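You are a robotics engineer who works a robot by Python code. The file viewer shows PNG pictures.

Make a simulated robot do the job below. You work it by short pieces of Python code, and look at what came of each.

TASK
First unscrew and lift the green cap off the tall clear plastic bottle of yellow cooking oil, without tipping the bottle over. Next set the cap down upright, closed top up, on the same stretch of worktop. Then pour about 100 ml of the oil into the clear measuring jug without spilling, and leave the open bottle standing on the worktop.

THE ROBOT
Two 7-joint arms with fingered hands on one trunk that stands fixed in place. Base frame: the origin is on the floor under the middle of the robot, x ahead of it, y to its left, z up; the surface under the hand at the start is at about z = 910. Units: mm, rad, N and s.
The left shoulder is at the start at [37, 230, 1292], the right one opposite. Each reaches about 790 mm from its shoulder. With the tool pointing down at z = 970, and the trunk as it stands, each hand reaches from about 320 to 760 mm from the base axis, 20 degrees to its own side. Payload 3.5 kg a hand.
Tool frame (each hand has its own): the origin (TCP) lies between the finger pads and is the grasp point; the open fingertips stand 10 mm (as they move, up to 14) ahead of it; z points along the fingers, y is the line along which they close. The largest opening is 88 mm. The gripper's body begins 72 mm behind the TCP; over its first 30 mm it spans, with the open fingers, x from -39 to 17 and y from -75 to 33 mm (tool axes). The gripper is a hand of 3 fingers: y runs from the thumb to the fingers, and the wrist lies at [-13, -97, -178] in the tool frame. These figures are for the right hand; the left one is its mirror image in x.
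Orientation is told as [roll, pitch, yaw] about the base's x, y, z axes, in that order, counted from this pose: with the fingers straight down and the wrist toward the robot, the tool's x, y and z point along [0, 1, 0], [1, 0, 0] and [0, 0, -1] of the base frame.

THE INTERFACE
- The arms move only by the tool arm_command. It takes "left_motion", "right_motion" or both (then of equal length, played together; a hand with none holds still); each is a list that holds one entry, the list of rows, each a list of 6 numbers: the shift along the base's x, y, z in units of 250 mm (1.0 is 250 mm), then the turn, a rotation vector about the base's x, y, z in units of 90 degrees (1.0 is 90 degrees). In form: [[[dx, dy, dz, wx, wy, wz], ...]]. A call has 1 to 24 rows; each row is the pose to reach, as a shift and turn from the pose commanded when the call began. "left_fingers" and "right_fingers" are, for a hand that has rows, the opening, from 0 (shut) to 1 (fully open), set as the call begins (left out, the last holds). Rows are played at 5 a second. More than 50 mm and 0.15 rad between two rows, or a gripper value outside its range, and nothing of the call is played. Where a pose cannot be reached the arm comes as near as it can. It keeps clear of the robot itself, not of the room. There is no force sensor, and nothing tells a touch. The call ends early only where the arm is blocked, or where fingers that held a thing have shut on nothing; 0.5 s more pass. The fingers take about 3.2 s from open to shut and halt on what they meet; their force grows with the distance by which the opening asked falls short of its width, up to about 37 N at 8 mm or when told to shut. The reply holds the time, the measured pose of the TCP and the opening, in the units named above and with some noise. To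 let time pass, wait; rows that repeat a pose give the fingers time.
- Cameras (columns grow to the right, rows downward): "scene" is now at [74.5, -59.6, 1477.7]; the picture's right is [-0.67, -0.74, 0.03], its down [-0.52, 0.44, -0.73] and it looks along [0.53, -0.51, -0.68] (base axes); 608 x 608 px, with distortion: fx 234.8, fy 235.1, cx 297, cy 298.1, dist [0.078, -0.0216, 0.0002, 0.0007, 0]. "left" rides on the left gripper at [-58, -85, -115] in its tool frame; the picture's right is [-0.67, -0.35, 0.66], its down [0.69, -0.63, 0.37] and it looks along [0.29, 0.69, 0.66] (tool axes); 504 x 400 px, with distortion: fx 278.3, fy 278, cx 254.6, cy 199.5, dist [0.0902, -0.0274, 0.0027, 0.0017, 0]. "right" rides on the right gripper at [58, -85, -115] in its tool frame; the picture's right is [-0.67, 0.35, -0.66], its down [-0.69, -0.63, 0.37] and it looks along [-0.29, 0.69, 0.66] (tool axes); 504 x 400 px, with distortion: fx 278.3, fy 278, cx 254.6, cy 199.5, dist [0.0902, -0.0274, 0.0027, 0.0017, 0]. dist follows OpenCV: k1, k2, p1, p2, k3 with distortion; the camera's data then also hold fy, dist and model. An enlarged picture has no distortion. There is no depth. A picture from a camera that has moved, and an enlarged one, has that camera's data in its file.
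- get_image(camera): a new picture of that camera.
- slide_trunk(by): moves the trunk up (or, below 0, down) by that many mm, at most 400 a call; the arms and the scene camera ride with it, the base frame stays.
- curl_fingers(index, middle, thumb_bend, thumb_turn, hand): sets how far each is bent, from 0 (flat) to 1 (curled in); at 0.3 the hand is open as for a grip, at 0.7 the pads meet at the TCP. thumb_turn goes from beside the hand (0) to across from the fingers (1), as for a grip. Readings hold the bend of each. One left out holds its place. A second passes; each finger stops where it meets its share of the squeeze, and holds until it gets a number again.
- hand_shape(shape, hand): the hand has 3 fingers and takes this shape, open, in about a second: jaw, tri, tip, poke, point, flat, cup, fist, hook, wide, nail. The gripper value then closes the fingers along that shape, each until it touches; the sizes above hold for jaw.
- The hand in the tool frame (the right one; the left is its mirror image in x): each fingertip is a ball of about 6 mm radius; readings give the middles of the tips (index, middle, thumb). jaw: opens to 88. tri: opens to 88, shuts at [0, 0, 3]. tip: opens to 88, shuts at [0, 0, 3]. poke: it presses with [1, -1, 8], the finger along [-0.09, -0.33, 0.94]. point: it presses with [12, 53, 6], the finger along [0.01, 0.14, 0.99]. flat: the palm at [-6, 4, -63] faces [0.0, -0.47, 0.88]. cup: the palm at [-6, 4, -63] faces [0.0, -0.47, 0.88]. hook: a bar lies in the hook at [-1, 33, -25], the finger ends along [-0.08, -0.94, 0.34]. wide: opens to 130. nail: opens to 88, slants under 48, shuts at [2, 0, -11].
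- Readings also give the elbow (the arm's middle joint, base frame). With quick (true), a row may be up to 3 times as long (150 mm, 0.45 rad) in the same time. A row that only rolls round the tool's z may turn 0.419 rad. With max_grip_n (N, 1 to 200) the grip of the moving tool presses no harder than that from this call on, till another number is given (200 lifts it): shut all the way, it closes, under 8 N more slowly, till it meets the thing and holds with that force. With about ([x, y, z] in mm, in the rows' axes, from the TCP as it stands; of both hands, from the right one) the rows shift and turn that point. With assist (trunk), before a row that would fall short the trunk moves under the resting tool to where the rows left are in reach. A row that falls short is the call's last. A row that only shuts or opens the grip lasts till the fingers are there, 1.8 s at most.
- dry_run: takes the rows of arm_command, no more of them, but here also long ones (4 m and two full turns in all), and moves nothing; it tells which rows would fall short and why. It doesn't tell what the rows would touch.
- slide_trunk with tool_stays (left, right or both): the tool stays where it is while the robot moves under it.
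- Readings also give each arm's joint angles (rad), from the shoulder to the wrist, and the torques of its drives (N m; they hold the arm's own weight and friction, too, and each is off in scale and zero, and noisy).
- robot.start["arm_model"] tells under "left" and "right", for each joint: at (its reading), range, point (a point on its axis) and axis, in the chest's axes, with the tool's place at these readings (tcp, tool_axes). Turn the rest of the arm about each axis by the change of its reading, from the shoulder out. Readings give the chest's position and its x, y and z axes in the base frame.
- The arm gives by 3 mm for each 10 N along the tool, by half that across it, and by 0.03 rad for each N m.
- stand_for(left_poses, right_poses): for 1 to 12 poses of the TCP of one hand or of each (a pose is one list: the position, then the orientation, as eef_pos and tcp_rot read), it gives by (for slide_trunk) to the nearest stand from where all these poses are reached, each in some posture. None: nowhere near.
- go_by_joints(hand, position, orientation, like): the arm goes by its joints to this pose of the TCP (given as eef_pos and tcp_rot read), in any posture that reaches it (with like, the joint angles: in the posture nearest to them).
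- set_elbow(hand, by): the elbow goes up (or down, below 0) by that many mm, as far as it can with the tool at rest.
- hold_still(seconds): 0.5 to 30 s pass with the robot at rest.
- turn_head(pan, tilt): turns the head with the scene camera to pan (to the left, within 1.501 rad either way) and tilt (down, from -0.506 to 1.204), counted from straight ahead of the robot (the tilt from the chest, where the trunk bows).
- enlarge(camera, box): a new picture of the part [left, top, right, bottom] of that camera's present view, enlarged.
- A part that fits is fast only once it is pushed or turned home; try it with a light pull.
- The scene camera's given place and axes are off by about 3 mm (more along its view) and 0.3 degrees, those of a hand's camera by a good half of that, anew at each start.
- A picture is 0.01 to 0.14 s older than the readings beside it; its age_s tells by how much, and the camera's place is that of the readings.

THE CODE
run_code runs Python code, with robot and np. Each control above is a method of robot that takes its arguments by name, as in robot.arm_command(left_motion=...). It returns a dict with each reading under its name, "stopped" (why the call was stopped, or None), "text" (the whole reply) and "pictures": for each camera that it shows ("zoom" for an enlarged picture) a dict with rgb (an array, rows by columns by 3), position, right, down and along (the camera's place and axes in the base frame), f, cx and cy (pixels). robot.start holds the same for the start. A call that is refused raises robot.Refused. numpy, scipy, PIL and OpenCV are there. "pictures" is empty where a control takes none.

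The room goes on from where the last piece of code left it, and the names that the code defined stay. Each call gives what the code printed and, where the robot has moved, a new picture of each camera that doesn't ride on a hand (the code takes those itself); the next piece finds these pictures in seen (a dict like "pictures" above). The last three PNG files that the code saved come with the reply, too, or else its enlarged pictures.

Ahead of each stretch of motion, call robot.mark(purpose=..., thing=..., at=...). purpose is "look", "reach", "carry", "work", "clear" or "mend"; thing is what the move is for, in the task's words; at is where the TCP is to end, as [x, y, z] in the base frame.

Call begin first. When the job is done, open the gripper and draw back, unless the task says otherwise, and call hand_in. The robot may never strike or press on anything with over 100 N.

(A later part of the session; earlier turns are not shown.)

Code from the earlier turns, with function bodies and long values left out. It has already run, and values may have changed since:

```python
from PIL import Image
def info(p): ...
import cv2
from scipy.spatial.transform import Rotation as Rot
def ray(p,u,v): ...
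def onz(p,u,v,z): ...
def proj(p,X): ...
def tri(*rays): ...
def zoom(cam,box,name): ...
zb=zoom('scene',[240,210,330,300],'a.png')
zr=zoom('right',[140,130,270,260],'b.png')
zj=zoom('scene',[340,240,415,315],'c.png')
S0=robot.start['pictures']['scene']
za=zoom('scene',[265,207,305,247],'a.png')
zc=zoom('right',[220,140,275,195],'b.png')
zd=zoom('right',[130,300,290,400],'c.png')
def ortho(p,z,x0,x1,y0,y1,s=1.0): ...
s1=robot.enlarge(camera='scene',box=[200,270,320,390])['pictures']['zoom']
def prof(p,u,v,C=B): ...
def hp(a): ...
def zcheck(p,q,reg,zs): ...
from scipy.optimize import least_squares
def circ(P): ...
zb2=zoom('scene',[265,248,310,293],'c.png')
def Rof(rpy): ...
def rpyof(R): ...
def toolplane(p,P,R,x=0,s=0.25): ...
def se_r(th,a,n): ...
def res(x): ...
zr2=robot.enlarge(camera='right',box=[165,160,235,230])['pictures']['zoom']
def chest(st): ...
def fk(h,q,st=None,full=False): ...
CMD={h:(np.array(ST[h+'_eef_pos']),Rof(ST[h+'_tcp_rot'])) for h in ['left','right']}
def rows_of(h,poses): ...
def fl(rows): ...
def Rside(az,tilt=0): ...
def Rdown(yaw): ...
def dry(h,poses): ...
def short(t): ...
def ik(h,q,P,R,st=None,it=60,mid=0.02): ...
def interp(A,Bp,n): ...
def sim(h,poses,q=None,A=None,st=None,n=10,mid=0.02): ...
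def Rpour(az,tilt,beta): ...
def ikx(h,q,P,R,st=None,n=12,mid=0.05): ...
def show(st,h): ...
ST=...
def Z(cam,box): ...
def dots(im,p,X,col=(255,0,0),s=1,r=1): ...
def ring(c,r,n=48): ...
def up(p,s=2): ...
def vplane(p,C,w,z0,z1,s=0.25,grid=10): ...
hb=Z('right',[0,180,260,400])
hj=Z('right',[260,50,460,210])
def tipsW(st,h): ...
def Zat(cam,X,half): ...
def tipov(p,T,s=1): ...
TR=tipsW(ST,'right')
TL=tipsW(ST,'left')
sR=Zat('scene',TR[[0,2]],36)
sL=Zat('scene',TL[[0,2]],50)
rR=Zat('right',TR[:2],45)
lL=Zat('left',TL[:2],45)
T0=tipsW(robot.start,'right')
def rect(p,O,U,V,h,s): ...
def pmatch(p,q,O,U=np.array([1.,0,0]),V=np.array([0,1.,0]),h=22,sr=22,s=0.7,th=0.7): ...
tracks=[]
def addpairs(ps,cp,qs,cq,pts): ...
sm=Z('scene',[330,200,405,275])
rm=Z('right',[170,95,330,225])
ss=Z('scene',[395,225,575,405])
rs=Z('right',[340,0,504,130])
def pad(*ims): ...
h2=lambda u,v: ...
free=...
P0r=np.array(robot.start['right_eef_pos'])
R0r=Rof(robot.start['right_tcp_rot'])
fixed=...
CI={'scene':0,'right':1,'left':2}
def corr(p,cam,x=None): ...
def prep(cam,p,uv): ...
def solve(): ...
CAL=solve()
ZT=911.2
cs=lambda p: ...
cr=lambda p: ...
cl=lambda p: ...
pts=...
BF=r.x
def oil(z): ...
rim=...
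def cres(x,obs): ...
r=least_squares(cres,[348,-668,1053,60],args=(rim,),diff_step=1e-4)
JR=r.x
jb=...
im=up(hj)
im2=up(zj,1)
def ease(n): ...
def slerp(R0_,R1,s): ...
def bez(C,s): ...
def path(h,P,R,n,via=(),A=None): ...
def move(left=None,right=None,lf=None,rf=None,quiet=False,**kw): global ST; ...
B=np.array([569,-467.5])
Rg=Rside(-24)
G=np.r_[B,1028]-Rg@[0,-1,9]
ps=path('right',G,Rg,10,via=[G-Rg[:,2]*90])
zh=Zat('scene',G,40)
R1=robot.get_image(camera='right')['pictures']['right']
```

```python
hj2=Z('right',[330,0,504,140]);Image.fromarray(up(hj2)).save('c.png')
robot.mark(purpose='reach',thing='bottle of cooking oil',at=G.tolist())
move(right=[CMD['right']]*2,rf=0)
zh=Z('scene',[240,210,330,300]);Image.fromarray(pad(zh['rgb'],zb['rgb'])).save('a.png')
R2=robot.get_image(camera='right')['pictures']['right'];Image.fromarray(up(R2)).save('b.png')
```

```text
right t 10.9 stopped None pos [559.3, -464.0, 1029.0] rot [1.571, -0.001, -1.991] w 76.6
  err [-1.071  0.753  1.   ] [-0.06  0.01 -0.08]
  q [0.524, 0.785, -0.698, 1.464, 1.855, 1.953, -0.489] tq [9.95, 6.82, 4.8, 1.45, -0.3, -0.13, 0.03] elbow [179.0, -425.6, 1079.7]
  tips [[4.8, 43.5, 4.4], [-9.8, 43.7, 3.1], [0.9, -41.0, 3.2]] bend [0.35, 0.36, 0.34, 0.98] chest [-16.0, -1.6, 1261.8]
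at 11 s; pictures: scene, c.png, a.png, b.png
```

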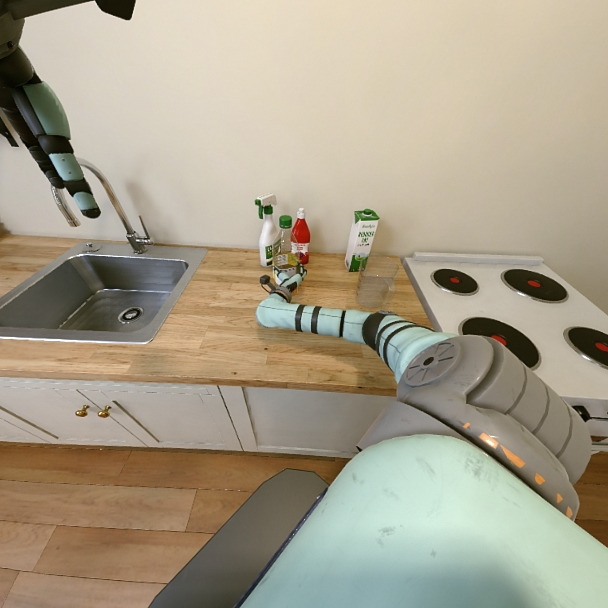

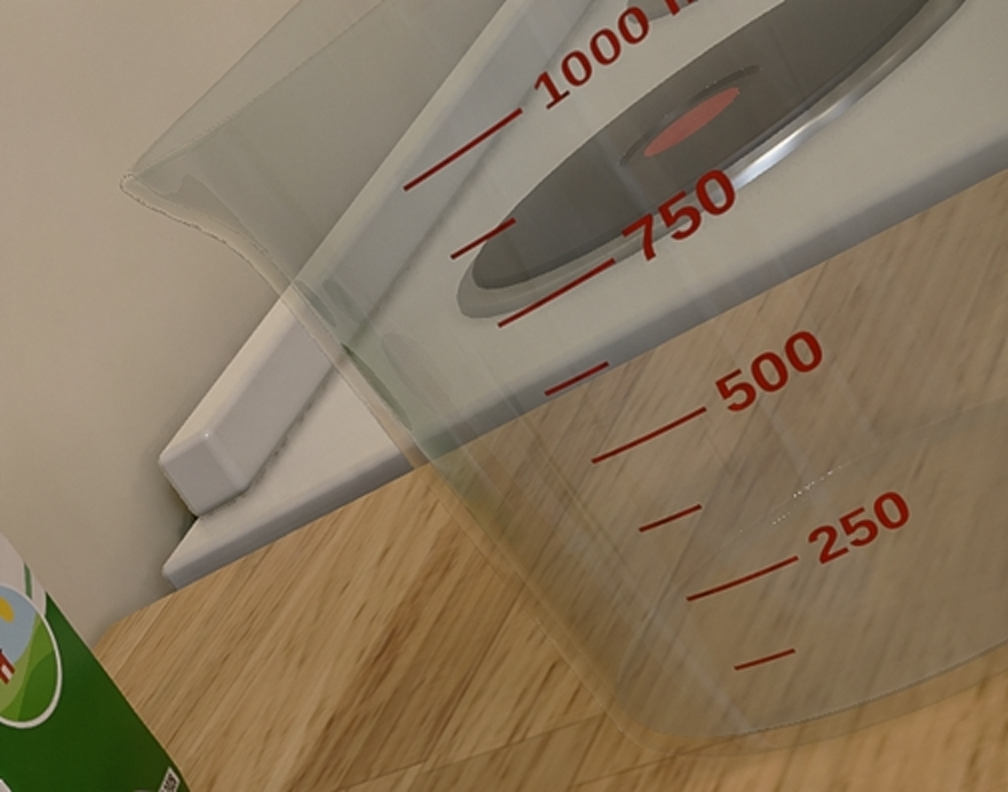

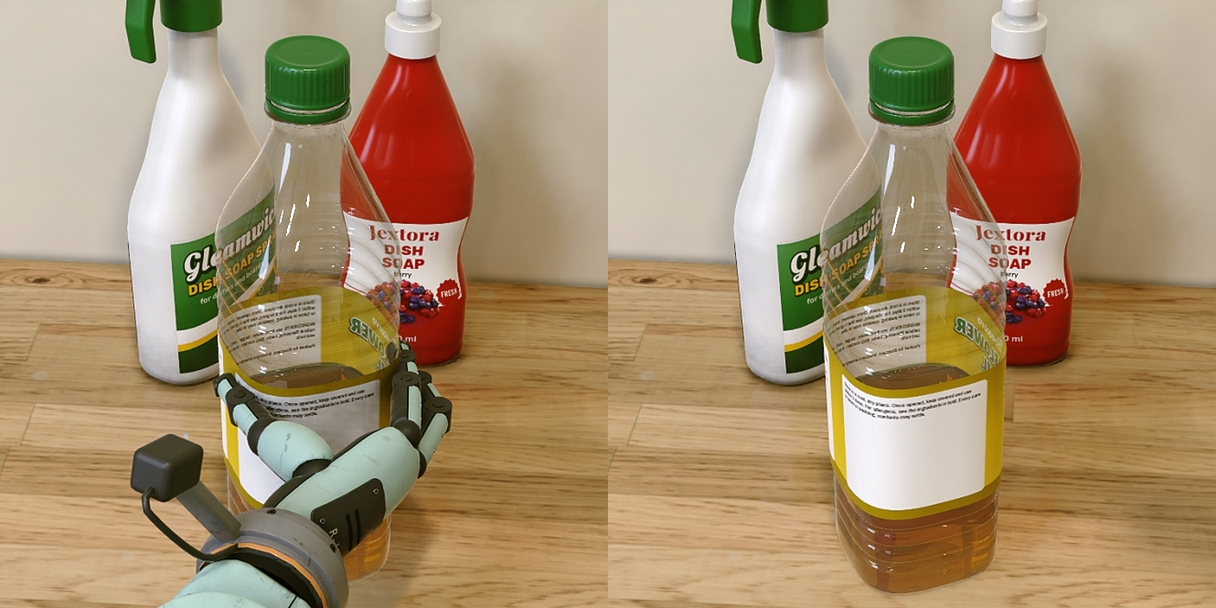

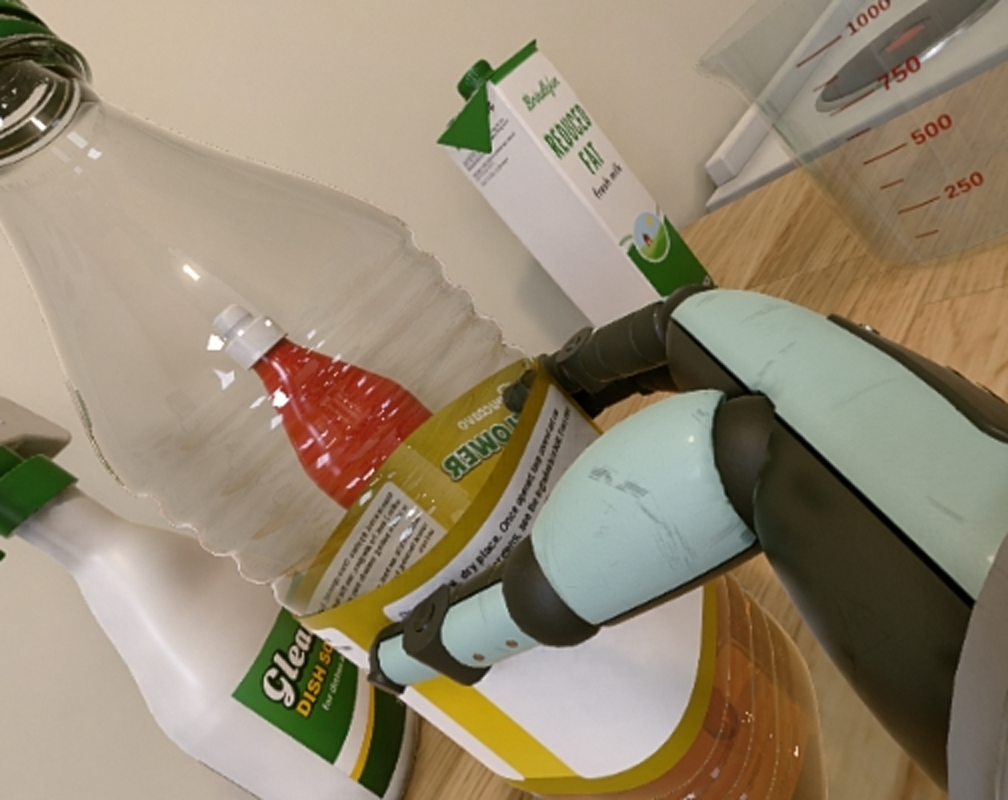

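```python
def dry2(l,r):
    try: return robot.dry_run(left_motion=fl(rows_of('left',l)),right_motion=fl(rows_of('right',r)))['text']
    except robot.Refused as e: return 'REFUSED '+str(e)
OB=np.array([0,0,10.])
for U in [(485,-172),(495,-158),(505,-148)]:
  for az in (30,40):
    GU=np.r_[U,1028]-Rside(az)@OB
    l=[((*U,1290),Rdown(-70)),((*U,1230),Rdown(-100))]+[((*U,1182),Rdown(y)) for y in (-100,-105,-110,-115)]
    a=dry2(l,[(GU,Rside(az))]*len(l))
    l=[((*U,1290),Rdown(-70)),((*U,1230),Rdown(-100))]+[((*U,1182),Rdown(y)) for y in (-100,0,10,15,20,25,30)]
    b=dry2(l,[(GU,Rside(az))]*len(l))
    print(U,az,short(a),short(b),'right hand would' in a+b)
hand_ref=R2;STg=ST
robot.mark(purpose='carry',thing='bottle of cooking oil',at=[487,-164,1028])
move(right=path('right',G+[-6,14,22],Rside(-22),5,via=[G+[0,0,18]]))
R3=robot.get_image(camera='right')['pictures']['right'];Image.fromarray(pad(R2['rgb'],R3['rgb'])).save('b.png')
```

```text
(485, -172) 30 (6, "row 6: the arm would meet the robot's body; short by 0.0 mm and 0.052 rad") (8, "row 8: the arm would meet the robot's body; short by 0.0 mm and 0.087 rad") False
(485, -172) 40 (6, "row 6: the arm would meet the robot's body; short by 0.0 mm and 0.052 rad") (8, "row 8: the arm would meet the robot's body; short by 0.0 mm and 0.087 rad") False
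(495, -158) 30 (6, 'row 6: the arm is stretched; short by 1.0 mm and 0.052 rad') (9, "row 9: the arm would meet the robot's body; short by 0.0 mm and 0.087 rad") False
(495, -158) 40 (6, 'row 6: the arm is stretched; short by 1.0 mm and 0.052 rad') (9, "row 9: the arm would meet the robot's body; short by 0.0 mm and 0.087 rad") False
(505, -148) 30 (6, 'row 6: the arm is stretched; short by 2.0 mm and 0.087 rad') (None, 'every row is in reach') False
(505, -148) 40 (6, 'row 6: the arm is stretched; short by 2.0 mm and 0.087 rad') (None, 'every row is in reach') False
right t 12.4 stopped None pos [554.0, -449.8, 1049.3] rot [1.566, 0.003, -1.956] w 76.5
  err [-0.371  0.953 -0.7  ] [ 0.26  0.19 -0.07]
  q [0.515, 0.824, -0.693, 1.585, 1.852, 2.005, -0.572] tq [12.37, 7.68, 6.29, 2.69, -1.41, -0.65, 0.19] elbow [179.7, -434.5, 1083.4]
  tips [[3.4, 44.0, 3.1], [-10.1, 43.0, 2.8], [-2.4, -41.2, 2.4]] bend [0.35, 0.36, 0.36, 0.99] chest [-14.7, -3.0, 1263.0]
at 12 s; pictures: scene, b.png
```

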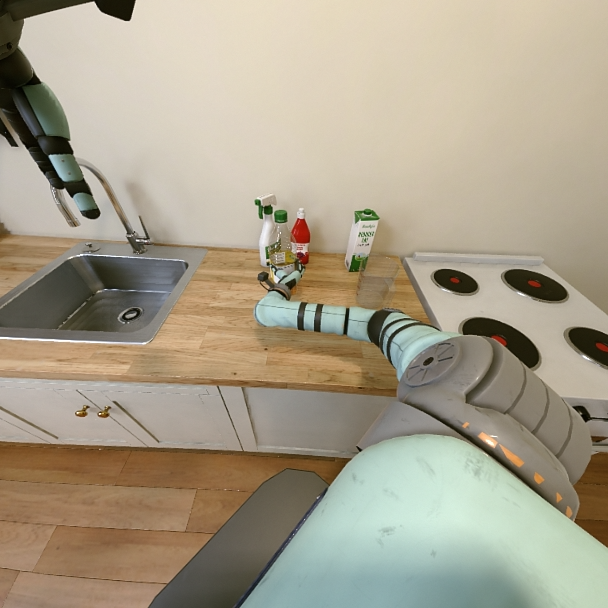

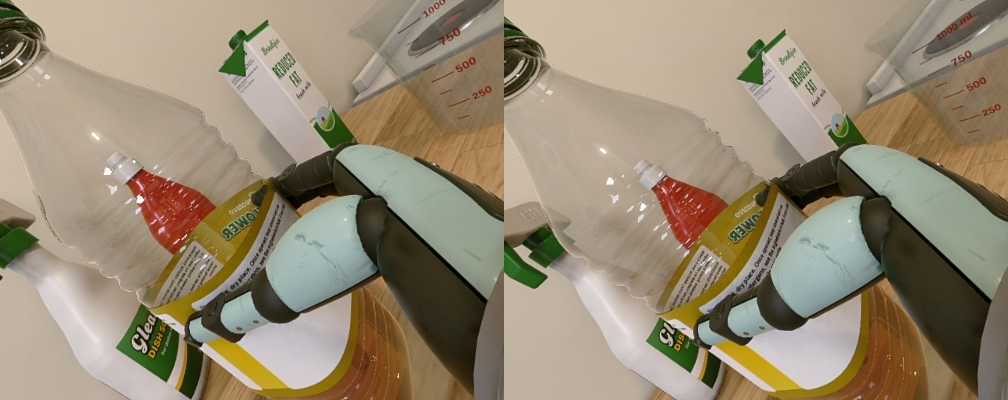

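```python
def hit_bottle(p,uv,C,yaw=-0.345,a=40.4,n=3.08):
    o,d=ray(p,*uv);t=np.arange(20,900,0.1);X=o+np.outer(t,d);q=X[:,:2]-C
    ins=np.linalg.norm(q,axis=1)<se_r(np.arctan2(q[:,1],q[:,0])-yaw,a,n)
    return X[ins.argmax()] if ins.any() else None
Bg=onz(cs(zh),308,52,1187.5)[:2];print('bottle at grasp',Bg)
mask=np.zeros((400,504),np.uint8)
for poly in ([(150,306),(190,292),(232,258),(268,190),(283,196),(286,215),(262,250),(245,280),(195,310),(180,325)],[(215,350),(250,345),(305,320),(350,292),(358,330),(335,385),(270,396)]):
    cv2.fillPoly(mask,[np.array(poly)],255)
g2=cv2.cvtColor(R2['rgb'],cv2.COLOR_RGB2GRAY);g3=cv2.cvtColor(R3['rgb'],cv2.COLOR_RGB2GRAY)
f2=cv2.goodFeaturesToTrack(g2,60,0.02,4,mask=cv2.erode(mask,np.ones((5,5))))
X2=[hit_bottle(cr(R2),uv,Bg) for uv in f2[:,0]];ok=[x is not None for x in X2];f2=f2[ok];X2=np.array([x for x in X2 if x is not None])-np.r_[Bg,ZT]
def capblob(p):
    a=p['rgb'].astype(int);m=((a[...,1]>a[...,0]*1.3)&(a[...,1]>a[...,2]*1.3)).astype(np.uint8);return m
def toolpose(st,h): return np.array(st[h+'_eef_pos']),Rof(st[h+'_tcp_rot'])
Pg,Rg_=toolpose(STg,'right');BT0=(Rg_.T@(np.r_[Bg,ZT]-Pg),Rg_.T)   # bottle frame in the tool
def bottlepose(R3,extra=(),v=True):
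    g3=cv2.cvtColor(R3['rgb'],cv2.COLOR_RGB2GRAY)
    nz=lambda g:np.clip(128+200*(g.astype(np.float32)/(cv2.GaussianBlur(g.astype(np.float32),(0,0),5)+5)-1),0,255).astype(np.uint8)
    f3,s,e=cv2.calcOpticalFlowPyrLK(nz(g2),nz(g3),f2,None,winSize=(15,15),maxLevel=2);k=s[:,0]==1
    P,R=toolpose(ST,'right');b0=P+R@BT0[0];Rb=R@BT0[1];c=np.array([0,0,117.])
    def pose(x): Rn=Rot.from_rotvec(x[3:]).as_matrix()@Rb;return b0+Rb@c-Rn@c+x[:3],Rn
    def res(x):
        b,Rn=pose(x);out=list((proj(cr(R3),b+X2[k]@Rn.T)-f3[k,0]).ravel())
        for p,uv,Xb in extra:
            o,d=ray(p,*uv);out+=list(np.cross(b+Rn@Xb-o,d)*1.0)*4
        return out
    r=least_squares(res,np.zeros(6),loss='soft_l1',f_scale=0.5,x_scale=[1,1,1,.01,.01,.01]);b,Rn=pose(r.x)
    if v: print('n',k.sum(),'med res',np.median(np.abs(r.fun)).round(2),'shift in tool',R.T@r.x[:3],'turn in tool',np.degrees(R.T@r.x[3:]),'\n base',b,'axis',Rn[:,2],'top',b+Rn@[0,0,276.3])
    return b,Rn
b,Rn=bottlepose(R3)
zc3=Zat('scene',b+Rn@[0,0,150],48);im=up(zc3,1);dots(im,cs(zc3),b+ring([0,0,276.3],15)@Rn.T);Image.fromarray(im).save('a.png');print(proj(cs(zc3),b+Rn@[0,0,276.3]))
```

```text
bottle at grasp [ 567.322 -467.511]
n 23 med res 0.12 shift in tool [-0.878 -0.034  1.802] turn in tool [ 0.035 -3.037 -1.231] 
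 base [ 556.763 -453.014  930.785] axis [ 0.06  -0.006  0.998] top [ 573.422 -454.551 1206.578]
[[300.266  41.683]]
at 12 s; pictures: a.png
```

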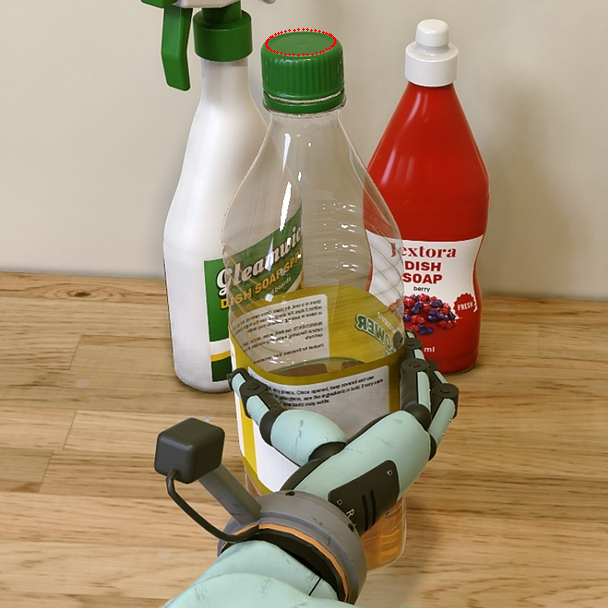

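```python
U=np.array([504,-150.]);OB=BT0[0]*[0,1,1];print(BT0[0])
RU=Rside(35);GU=np.r_[U,1028]-RU@OB
P0,R0_=CMD['right'];n=21;rp=[]
sm_=lambda s:np.clip(s,0,1)**2*(3-2*np.clip(s,0,1))
for i in range(1,n+1):
    s=sm_(i/18);P=P0+(GU-P0)*s;P[2]=P0[2]+(GU[2]-P0[2])*sm_((i-13)/8)+4*np.sin(np.pi*min(1,i/16));rp.append((P,slerp(R0_,RU,s)))
lp=path('left',np.r_[U,1232],Rdown(-108),n,via=[np.r_[U,1340]])
t=dry2(lp,rp);print(t);assert 'every row' in t
robot.mark(purpose='carry',thing='bottle of cooking oil',at=GU.tolist())
move(left=lp,right=rp,lf=0.62)
R3=robot.get_image(camera='right')['pictures']['right'];b,Rn=bottlepose(R3)
L3=robot.get_image(camera='left')['pictures']['left'];Image.fromarray(pad(L3['rgb'],R3['rgb'])).save('b.png')
zc3=Zat('scene',b+Rn@[0,0,290],50);im=up(zc3,1);dots(im,cs(zc3),b+ring([0,0,276.3],15)@Rn.T)
zl3=Zat('left',b+Rn@[0,0,276],80);im2=up(zl3,1);dots(im2,cl(zl3),b+ring([0,0,276.3],15)@Rn.T)
Image.fromarray(pad(im,im2)).save('a.png')
```

```text
[-117.802   -0.185    8.733]
left hand would fall short: row 19, 20, 21 (row 19: the arm is stretched; short by 5.0 mm and 0.052 rad; no clear posture reaches the last pose from here; it does with the tool turned by [-0.157, -0.506, 0.0] rad about the base axes; with assist the robot looks for a place from which the rows are in reach)
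left fingertips at the last pose, as now bent (base frame): [[483.0, -195.0, 1232.0], [496.0, -200.0, 1231.0], [518.0, -102.0, 1233.0]]
right fingertips at the last pose, as now bent (base frame): [[526.0, -189.0, 1032.0], [524.0, -189.0, 1018.0], [476.0, -120.0, 1026.0]]
Traceback (most recent call last):
  File "code22", line 8, in <module>
    t=dry2(lp,rp);print(t);assert 'every row' in t
                                  ^^^^^^^^^^^^^^^^
AssertionError
at 12 s; pictures: scene
```

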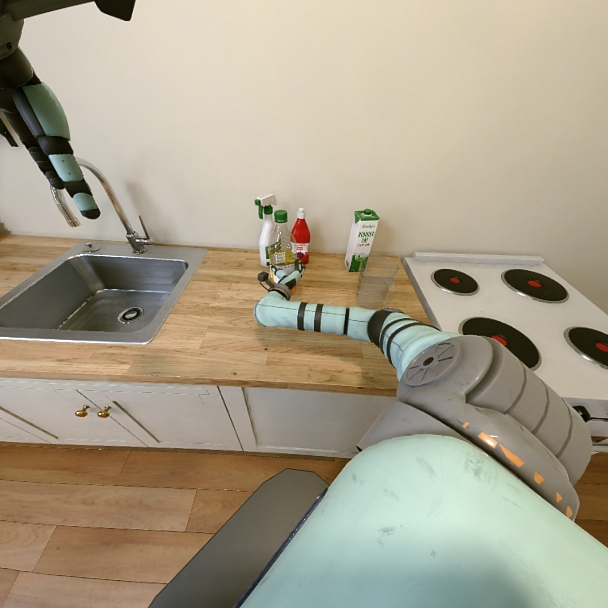

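```python
lp=path('left',np.r_[U,1232],Rdown(-97),n,via=[np.r_[U,1340]])
t=dry2(lp,rp);print(t);assert 'every row' in t
robot.mark(purpose='carry',thing='bottle of cooking oil',at=GU.tolist())
move(left=lp,right=rp,lf=0.62)
R3=robot.get_image(camera='right')['pictures']['right'];b,Rn=bottlepose(R3)
L3=robot.get_image(camera='left')['pictures']['left'];Image.fromarray(pad(L3['rgb'],R3['rgb'])).save('b.png')
zc3=Zat('scene',b+Rn@[0,0,290],50);im=up(zc3,1);dots(im,cs(zc3),b+ring([0,0,276.3],15)@Rn.T)
zl3=Zat('left',b+Rn@[0,0,276],80);im2=up(zl3,1);dots(im2,cl(zl3),b+ring([0,0,276.3],15)@Rn.T)
Image.fromarray(pad(im,im2)).save('a.png')
```

```text
every row is in reach
left fingertips at the last pose, as now bent (base frame): [[492.0, -198.0, 1232.0], [506.0, -200.0, 1231.0], [509.0, -100.0, 1233.0]]
right fingertips at the last pose, as now bent (base frame): [[526.0, -189.0, 1032.0], [524.0, -189.0, 1018.0], [476.0, -120.0, 1026.0]]
left t 17.9 stopped None pos [503.2, -149.6, 1234.9] rot [-0.005, -0.002, -1.69] w 57.6
  err [-0.8  0.4  2.9] [-0.08  0.3   0.17]
  q [1.754, 0.08, -0.686, 0.642, 2.183, -1.81, -0.202] tq [21.22, 5.36, 2.76, 1.55, 0.26, 0.47, 0.07] elbow [326.2, 131.4, 1318.6]
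  tips [[-4.8, 33.2, 4.0], [8.7, 33.1, 4.1], [1.2, -33.1, 3.4]] bend [0.45, 0.45, 0.44, 1.0] chest [-15.1, -2.4, 1260.9]
right t 17.9 stopped None pos [497.1, -154.5, 1029.3] rot [1.567, 0.0, -0.957] w 77.3
  err [0.147 0.66  1.3  ] [-0.13  0.18  0.17]
  q [0.476, 0.805, -1.056, 2.012, 1.888, 1.417, -0.311] tq [7.44, 3.9, 4.26, 3.0, -0.24, -0.26, 0.14] elbow [164.3, -428.0, 1066.0]
  tips [[3.6, 45.2, 3.9], [-8.7, 43.8, 2.8], [0.7, -41.2, 2.9]] bend [0.34, 0.36, 0.42, 0.98] chest [-15.1, -2.4, 1260.9]
n 23 med res 0.08 shift in tool [ 0.657  0.609 -0.341] turn in tool [ 0.001 -0.767  0.24 ] 
 base [ 502.277 -150.771  912.143] axis [0.017 0.006 1.   ] top [ 507.032 -149.177 1188.397]
at 18 s; pictures: scene, b.png, a.png
```

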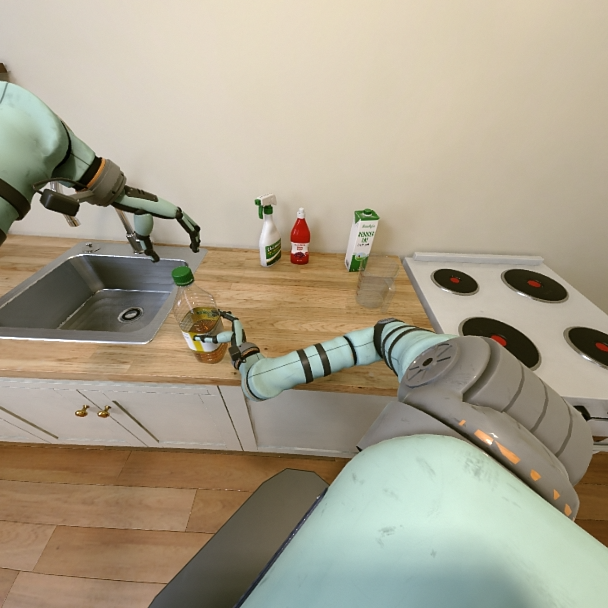

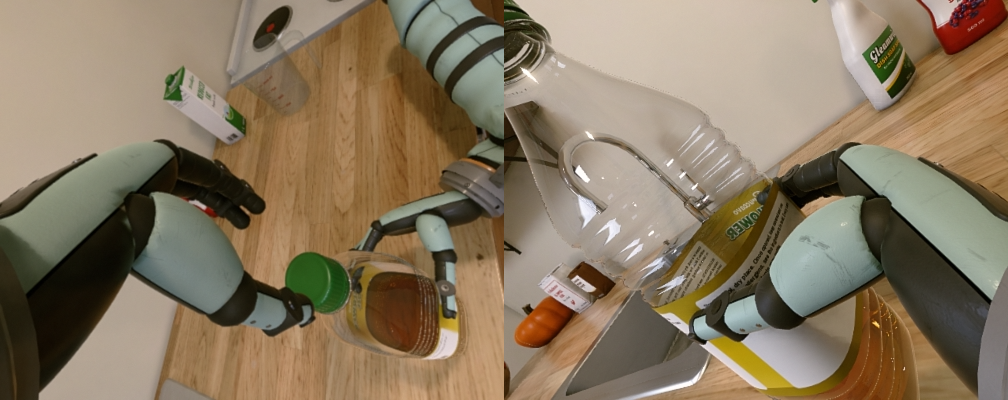

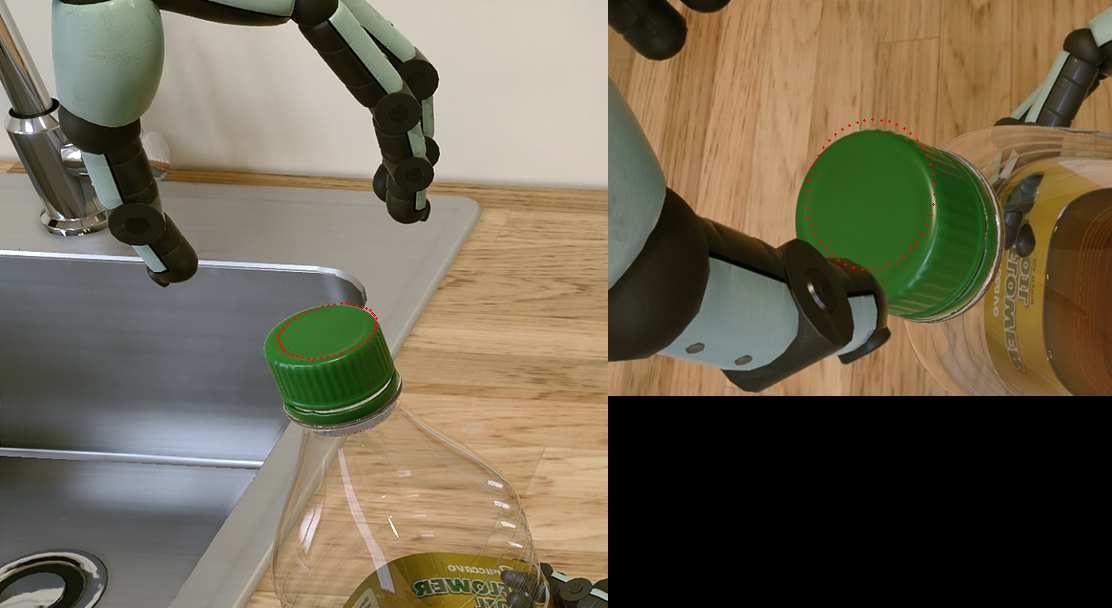

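```python
C,e=tri(ray(cs(zc3),321,335),ray(cl(zl3),258,209));print(C,e)
print(onz(cs(zc3),321,335,1187.8),onz(cl(zl3),258,209,1187.8))
TL=tipsW(ST,'left');Image.fromarray(tipov(cs(zc3),TL)).save('a.png')
for y0,y1 in [(-104,26),(-106,28),(-108,30)]:
    print(y0,y1,short(dry('left',path('left',np.r_[C[:2],1182],Rdown(y0),5)+[(np.r_[C[:2],1182],Rdown(y)) for y in np.linspace(y0,y1,14)])))
```

```text
[ 510.221 -147.752 1185.649] [np.float64(0.4557161683819289), np.float64(0.45571616838187123)]
[ 506.582 -146.611 1187.8  ] [ 509.672 -147.068 1187.8  ]
[[406.7, 197.8], [392.7, 179.4], [174.5, 251.8]]
-104 26 (None, 'every row is in reach')
-106 28 (None, 'every row is in reach')
-108 30 (None, 'every row is in reach')
at 18 s; pictures: scene, a.png
```

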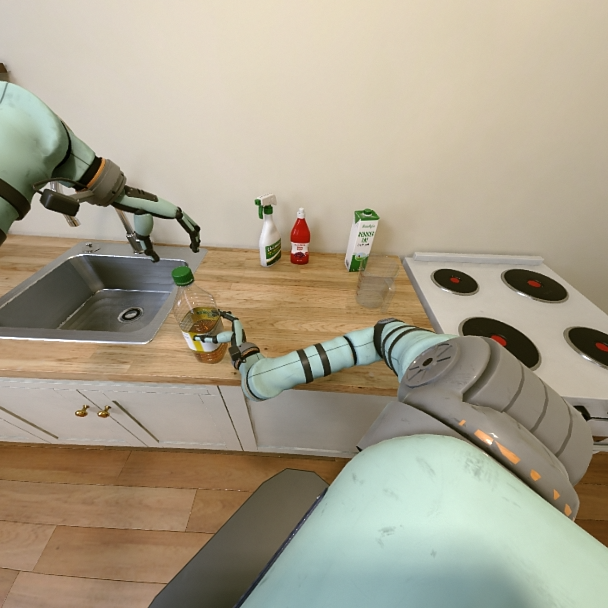

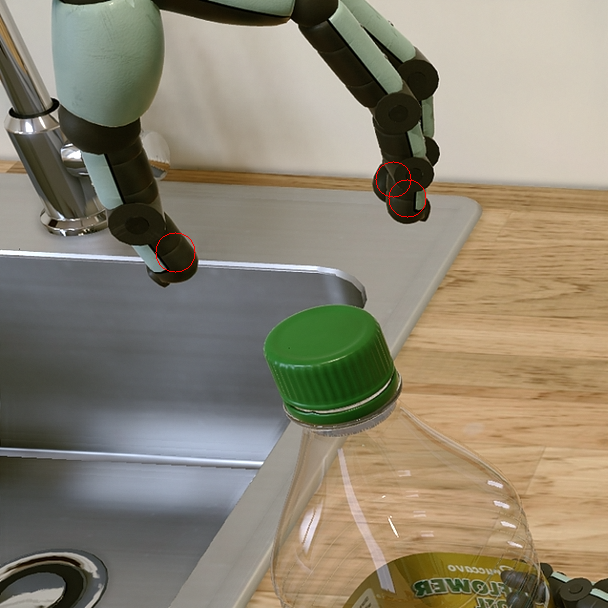

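```python
CC=np.array([508,-148.]);OC=np.array([1.5,0.3,0])
def cappose(yaw,z): R=Rdown(yaw);return (np.r_[CC,z]-R@OC,R)
robot.mark(purpose='reach',thing='green cap',at=cappose(-107,1180.5)[0].tolist())
move(left=path('left',*cappose(-107,1180.5),6),lf=0.56)
def looks(name='a.png'):
    global zc3,zl3
    zc3=Zat('scene',np.r_[CC,1185],30);zl3=Zat('left',np.r_[CC,1180],100)
    im=pad(zc3['rgb'],zl3['rgb']);Image.fromarray(im).save(name);return im
looks();print(tipsW(ST,'left'))
```

```text
left t 19.3 stopped None pos [503.8, -146.8, 1182.2] rot [-0.008, -0.003, -1.863] w 47.9
  err [-2.853  0.475  1.7  ] [-0.03  0.49  0.26]
  q [1.712, 0.0, -0.649, 0.487, 2.196, -1.864, -0.457] tq [22.03, 4.81, 2.23, 2.36, 0.35, 0.37, 0.1] elbow [318.7, 115.2, 1299.5]
  tips [[-5.0, 31.1, 2.4], [8.8, 30.4, 2.6], [0.7, -31.2, 3.5]] bend [0.48, 0.48, 0.49, 1.0] chest [-15.1, -2.6, 1260.9]
[[ 490.033 -175.143 1179.933]
 [ 503.447 -178.448 1179.621]
 [ 513.428 -117.126 1178.601]]
at 19 s; pictures: scene, a.png
```

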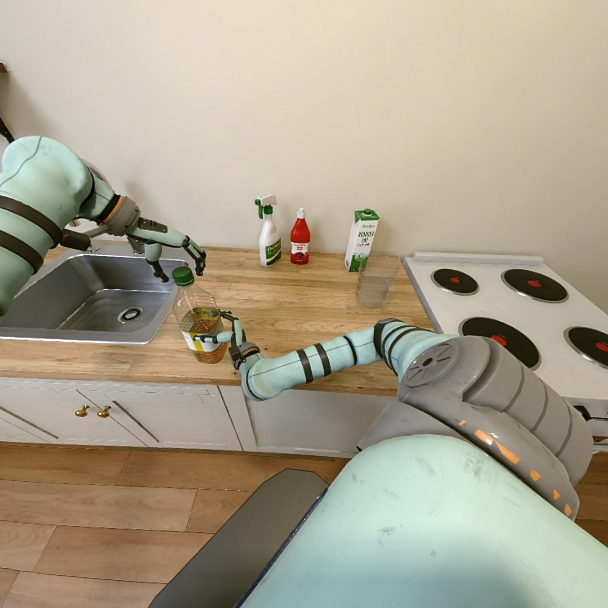

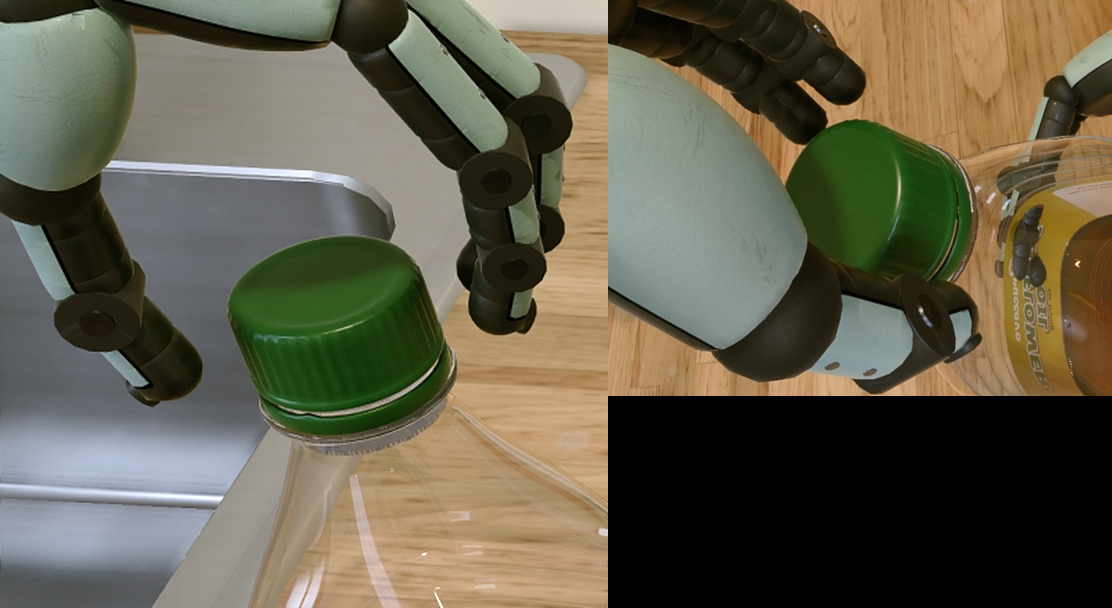

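```python
C2,e=tri(ray(cs(zc3),321,285),ray(cl(zl3),235,199));print(C2,e)
im=up(zl3);im2=up(zc3,1)
for I,p,s in ((im,cl(zl3),2),(im2,cs(zc3),1)):
    dots(I,p,ring(C2-[0,0,0.5],16),s=s);dots(I,p,ring(C2-[0,0,18],18),s=s,col=(0,0,255))
Image.fromarray(pad(im,im2)).save('a.png')
P,R=toolpose(ST,'left');print(R.T@(C2-P))
```

```text
[ 511.114 -148.057 1184.788] [np.float64(0.04393878264177255), np.float64(0.04393878264189795)]
[ 7.345 -0.895 -2.649]
at 19 s; pictures: a.png
```

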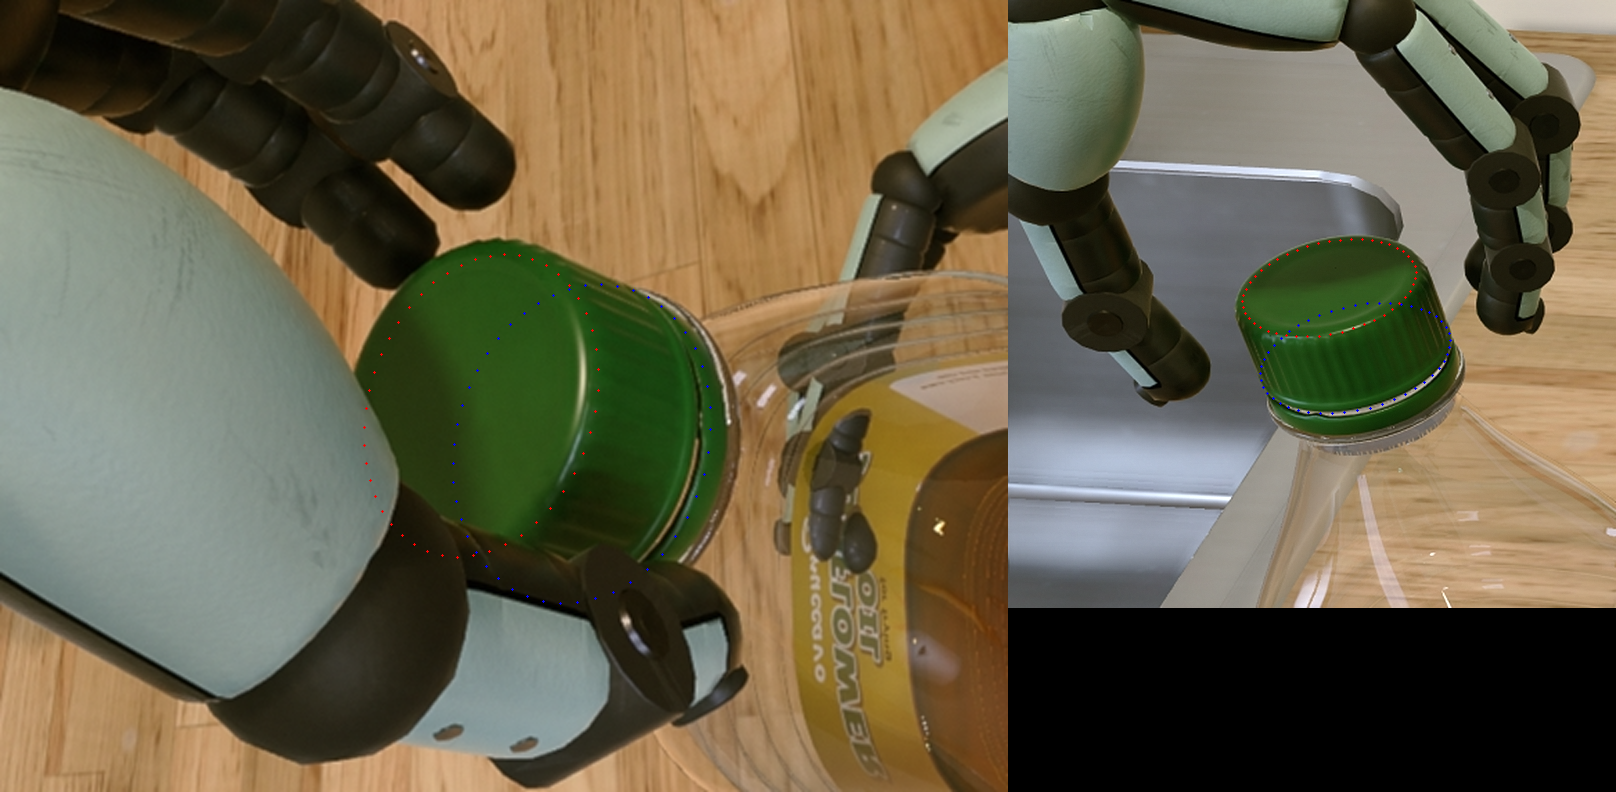

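```python
CC=np.array([510,-148.])
def cappose(yaw,z):
    R=Rdown(yaw);return (np.r_[CC,z]-R@OC+[np.interp(yaw,[-106,-90],[1.5,0]),0,0],R)
robot.mark(purpose='reach',thing='green cap',at=cappose(-105,1179.7)[0].tolist())
move(left=path('left',*cappose(-105,1179.7),2))
P,R=toolpose(ST,'left');off=R.T@(np.array([510.5,-147.7,1186.5])-P);print(off)
if abs(off[0]-1.5)<2.5:
    move(left=[CMD['left']],lf=0)
looks();print(tipsW(ST,'left'))
```

```text
left t 20.2 stopped None pos [509.8, -147.5, 1182.0] rot [-0.002, -0.005, -1.835] w 47.9
  err [-0.235 -0.178  2.3  ] [-0.25  0.19 -0.14]
  q [1.71, 0.005, -0.653, 0.492, 2.178, -1.838, -0.45] tq [21.65, 4.34, 2.38, 1.72, 0.34, 0.39, 0.04] elbow [318.5, 116.9, 1295.3]
  tips [[-5.0, 31.1, 2.4], [8.8, 30.4, 2.6], [0.7, -31.2, 3.5]] bend [0.48, 0.48, 0.49, 1.0] chest [-15.2, -2.2, 1260.9]
[ 0.719  0.033 -4.501]
left t 21.9 stopped None pos [508.2, -145.9, 1181.3] rot [-0.001, -0.007, -1.836] w 24.8
  err [-1.835  1.422  1.6  ] [-0.37  0.16 -0.2 ]
  q [1.712, 0.002, -0.651, 0.48, 2.178, -1.838, -0.459] tq [23.01, 4.81, 2.46, 1.93, 0.27, 0.59, 0.08] elbow [322.2, 113.7, 1299.6]
  tips [[-5.0, 20.5, 3.2], [9.4, 20.3, 3.4], [0.6, -19.8, 2.1]] bend [0.57, 0.58, 0.56, 1.0] chest [-15.0, -2.4, 1260.9]
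[[ 497.993 -164.393 1178.249]
 [ 511.941 -167.976 1178.033]
 [ 513.963 -126.964 1179.061]]
at 22 s; pictures: scene, a.png
```

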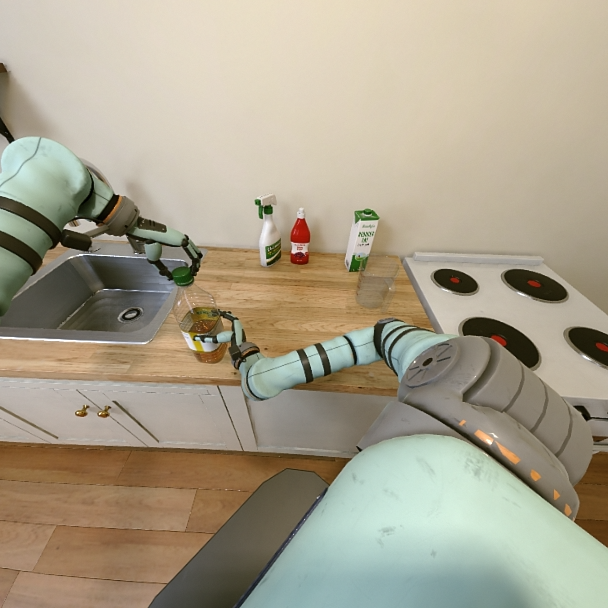

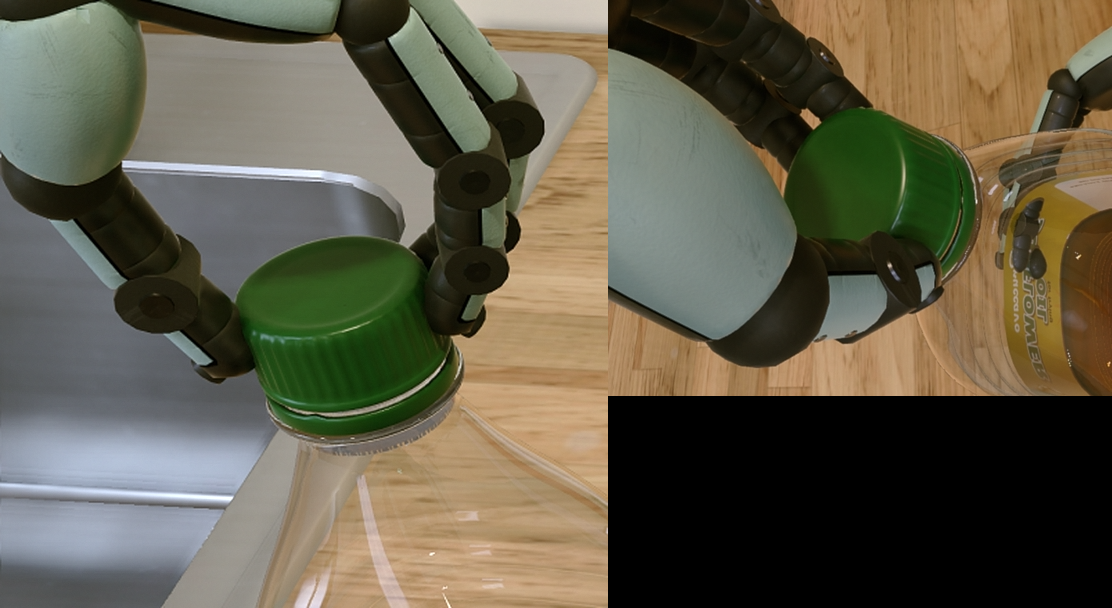

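```python
CC=np.array([509.3,-148.])
def stroke(y0,y1,z0,z1,n): return [cappose(y0+(y1-y0)*s,z0+(z1-z0)*s) for s in ease(n)]
im0=pad(zc3['rgb'],zl3['rgb'])
robot.mark(purpose='work',thing='green cap',at=cappose(-60,1180.3)[0].tolist())
move(left=stroke(-105,-60,1179.7,1180.4,8))
im1=looks();print(tipsW(ST,'left'));show(ST,'right')
R3=robot.get_image(camera='right')['pictures']['right'];b,Rn=bottlepose(R3)
```

```text
left t 23.9 stopped None pos [506.7, -148.2, 1181.2] rot [-0.005, -0.008, -1.063] w 21.0
  err [-1.151  0.29   0.8  ] [-0.54  0.02 -0.91]
  q [1.595, 0.258, -0.934, 1.185, 1.742, -1.447, 0.56] tq [22.83, 5.52, 5.38, -0.12, -0.6, 0.0, 0.38] elbow [344.6, 193.2, 1282.7]
  tips [[-8.6, 14.9, 2.7], [8.5, 21.4, 2.6], [12.9, -19.9, 1.9]] bend [0.62, 0.57, 0.6, 1.0] chest [-14.7, -2.2, 1260.8]
[[ 506.429 -165.426 1178.662]
 [ 524.532 -162.791 1178.729]
 [ 508.295 -124.557 1179.076]]
right t 23.9 stopped None pos [495.5, -154.1, 1028.9] rot [1.565, 0.002, -0.939] w 77.6
  err [-1.453  1.06   0.9  ] [-0.1   0.34  1.2 ]
  q [0.482, 0.817, -1.061, 2.014, 1.901, 1.395, -0.293] tq [5.32, 4.18, 3.9, 1.77, 0.08, 0.67, -0.02] elbow [164.3, -429.1, 1068.2]
  tips [[4.8, 45.4, 4.0], [-9.0, 43.1, 4.0], [1.0, -41.0, 3.2]] bend [0.34, 0.36, 0.42, 0.98] chest [-14.7, -2.2, 1260.8]
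n 23 med res 0.18 shift in tool [-0.042 -0.16   3.356] turn in tool [ 1.252 -1.124 -0.169] 
 base [ 502.729 -148.548  911.025] axis [0.021 0.015 1.   ] top [ 508.411 -144.335 1187.234]
at 24 s; pictures: scene, a.png
```

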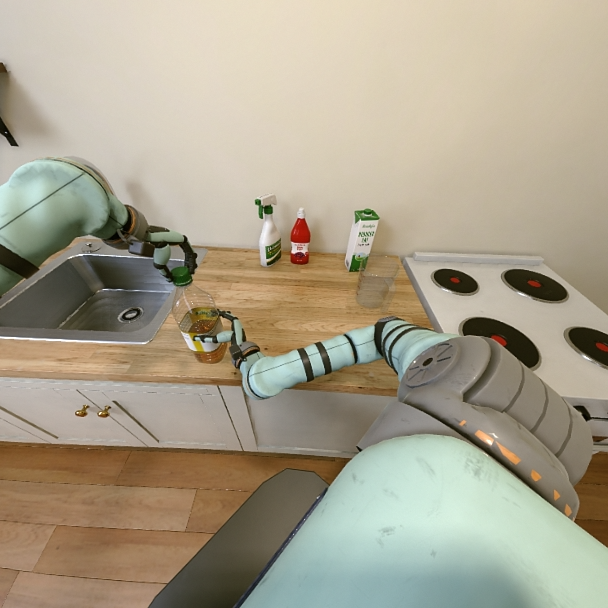

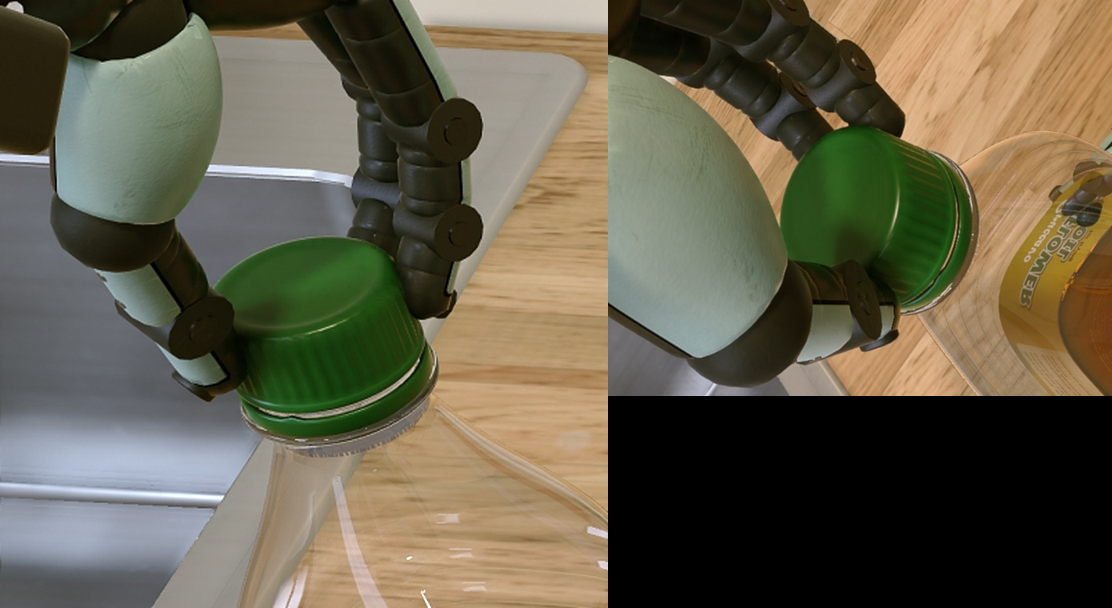

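```python
def circ3(T):
    T=np.array(T)[:,:2];A=2*(T[1:]-T[0]);c=np.linalg.solve(A,(T[1:]**2).sum(1)-(T[0]**2).sum());return c,np.linalg.norm(T[0]-c),np.degrees(np.arctan2(*(T-c).T[::-1]))
print(circ3(ST['left_fingertips']),circ3(tipsW(ST,'left')))
OC=np.array([3.0,-0.5,0]);CC=np.array([508.5,-148.3])
robot.mark(purpose='work',thing='green cap',at=cappose(-35,1180.6)[0].tolist())
move(left=path('left',*cappose(-35,1180.6),5))
def check():
    global R3,b,Rn
    im=looks();print(circ3(ST['left_fingertips']),circ3(tipsW(ST,'left')),tipsW(ST,'left')[:,2]);show(ST,'right')
    R3=robot.get_image(camera='right')['pictures']['right'];b,Rn=bottlepose(R3);return im
im2=check()
```

```text
(array([6.725, 0.327]), np.float64(21.148106111768765), array([136.44 ,  85.185, -73.023])) (array([ 512.733, -145.237]), np.float64(21.150543464408063), array([-107.341,  -56.093,  102.111]))
left t 26.1 stopped None pos [506.2, -150.9, 1182.5] rot [-0.004, -0.006, -0.612] w 21.9
  err [-0.989  0.144  1.9  ] [-0.39 -0.15 -0.07]
  q [1.688, 0.264, -1.079, 1.274, 1.58, -1.522, 1.204] tq [22.2, 5.5, 6.24, 0.12, -0.29, 0.14, 0.05] elbow [339.0, 183.5, 1305.0]
  tips [[-6.9, 17.6, 3.2], [8.2, 21.6, 3.2], [10.3, -19.7, 0.6]] bend [0.6, 0.56, 0.6, 1.0] chest [-14.5, -2.3, 1261.4]
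(array([5.639, 0.766]), np.float64(20.990421098164948), array([126.682,  82.992, -77.17 ])) (array([ 510.07 , -146.739]), np.float64(20.998411307759994), array([-71.739, -28.067, 132.089])) [1179.433 1179.397 1181.741]
right t 26.1 stopped None pos [497.3, -153.5, 1028.7] rot [1.567, 0.002, -0.957] w 77.0
  err [0.347 1.66  0.7  ] [-0.03  0.24  0.17]
  q [0.476, 0.806, -1.056, 2.014, 1.89, 1.415, -0.309] tq [6.85, 4.92, 4.62, 2.48, -0.19, 0.06, 0.1] elbow [161.3, -428.1, 1066.3]
  tips [[4.8, 45.4, 4.0], [-9.0, 43.1, 4.0], [-0.2, -41.4, 3.1]] bend [0.34, 0.36, 0.42, 0.98] chest [-14.5, -2.3, 1261.4]
n 23 med res 0.05 shift in tool [ 1.407  0.218 -0.444] turn in tool [ 0.362 -0.288 -0.078] 
 base [ 503.21  -149.288  912.278] axis [0.008 0.004 1.   ] top [ 505.509 -148.217 1188.566]
at 26 s; pictures: scene, a.png
```

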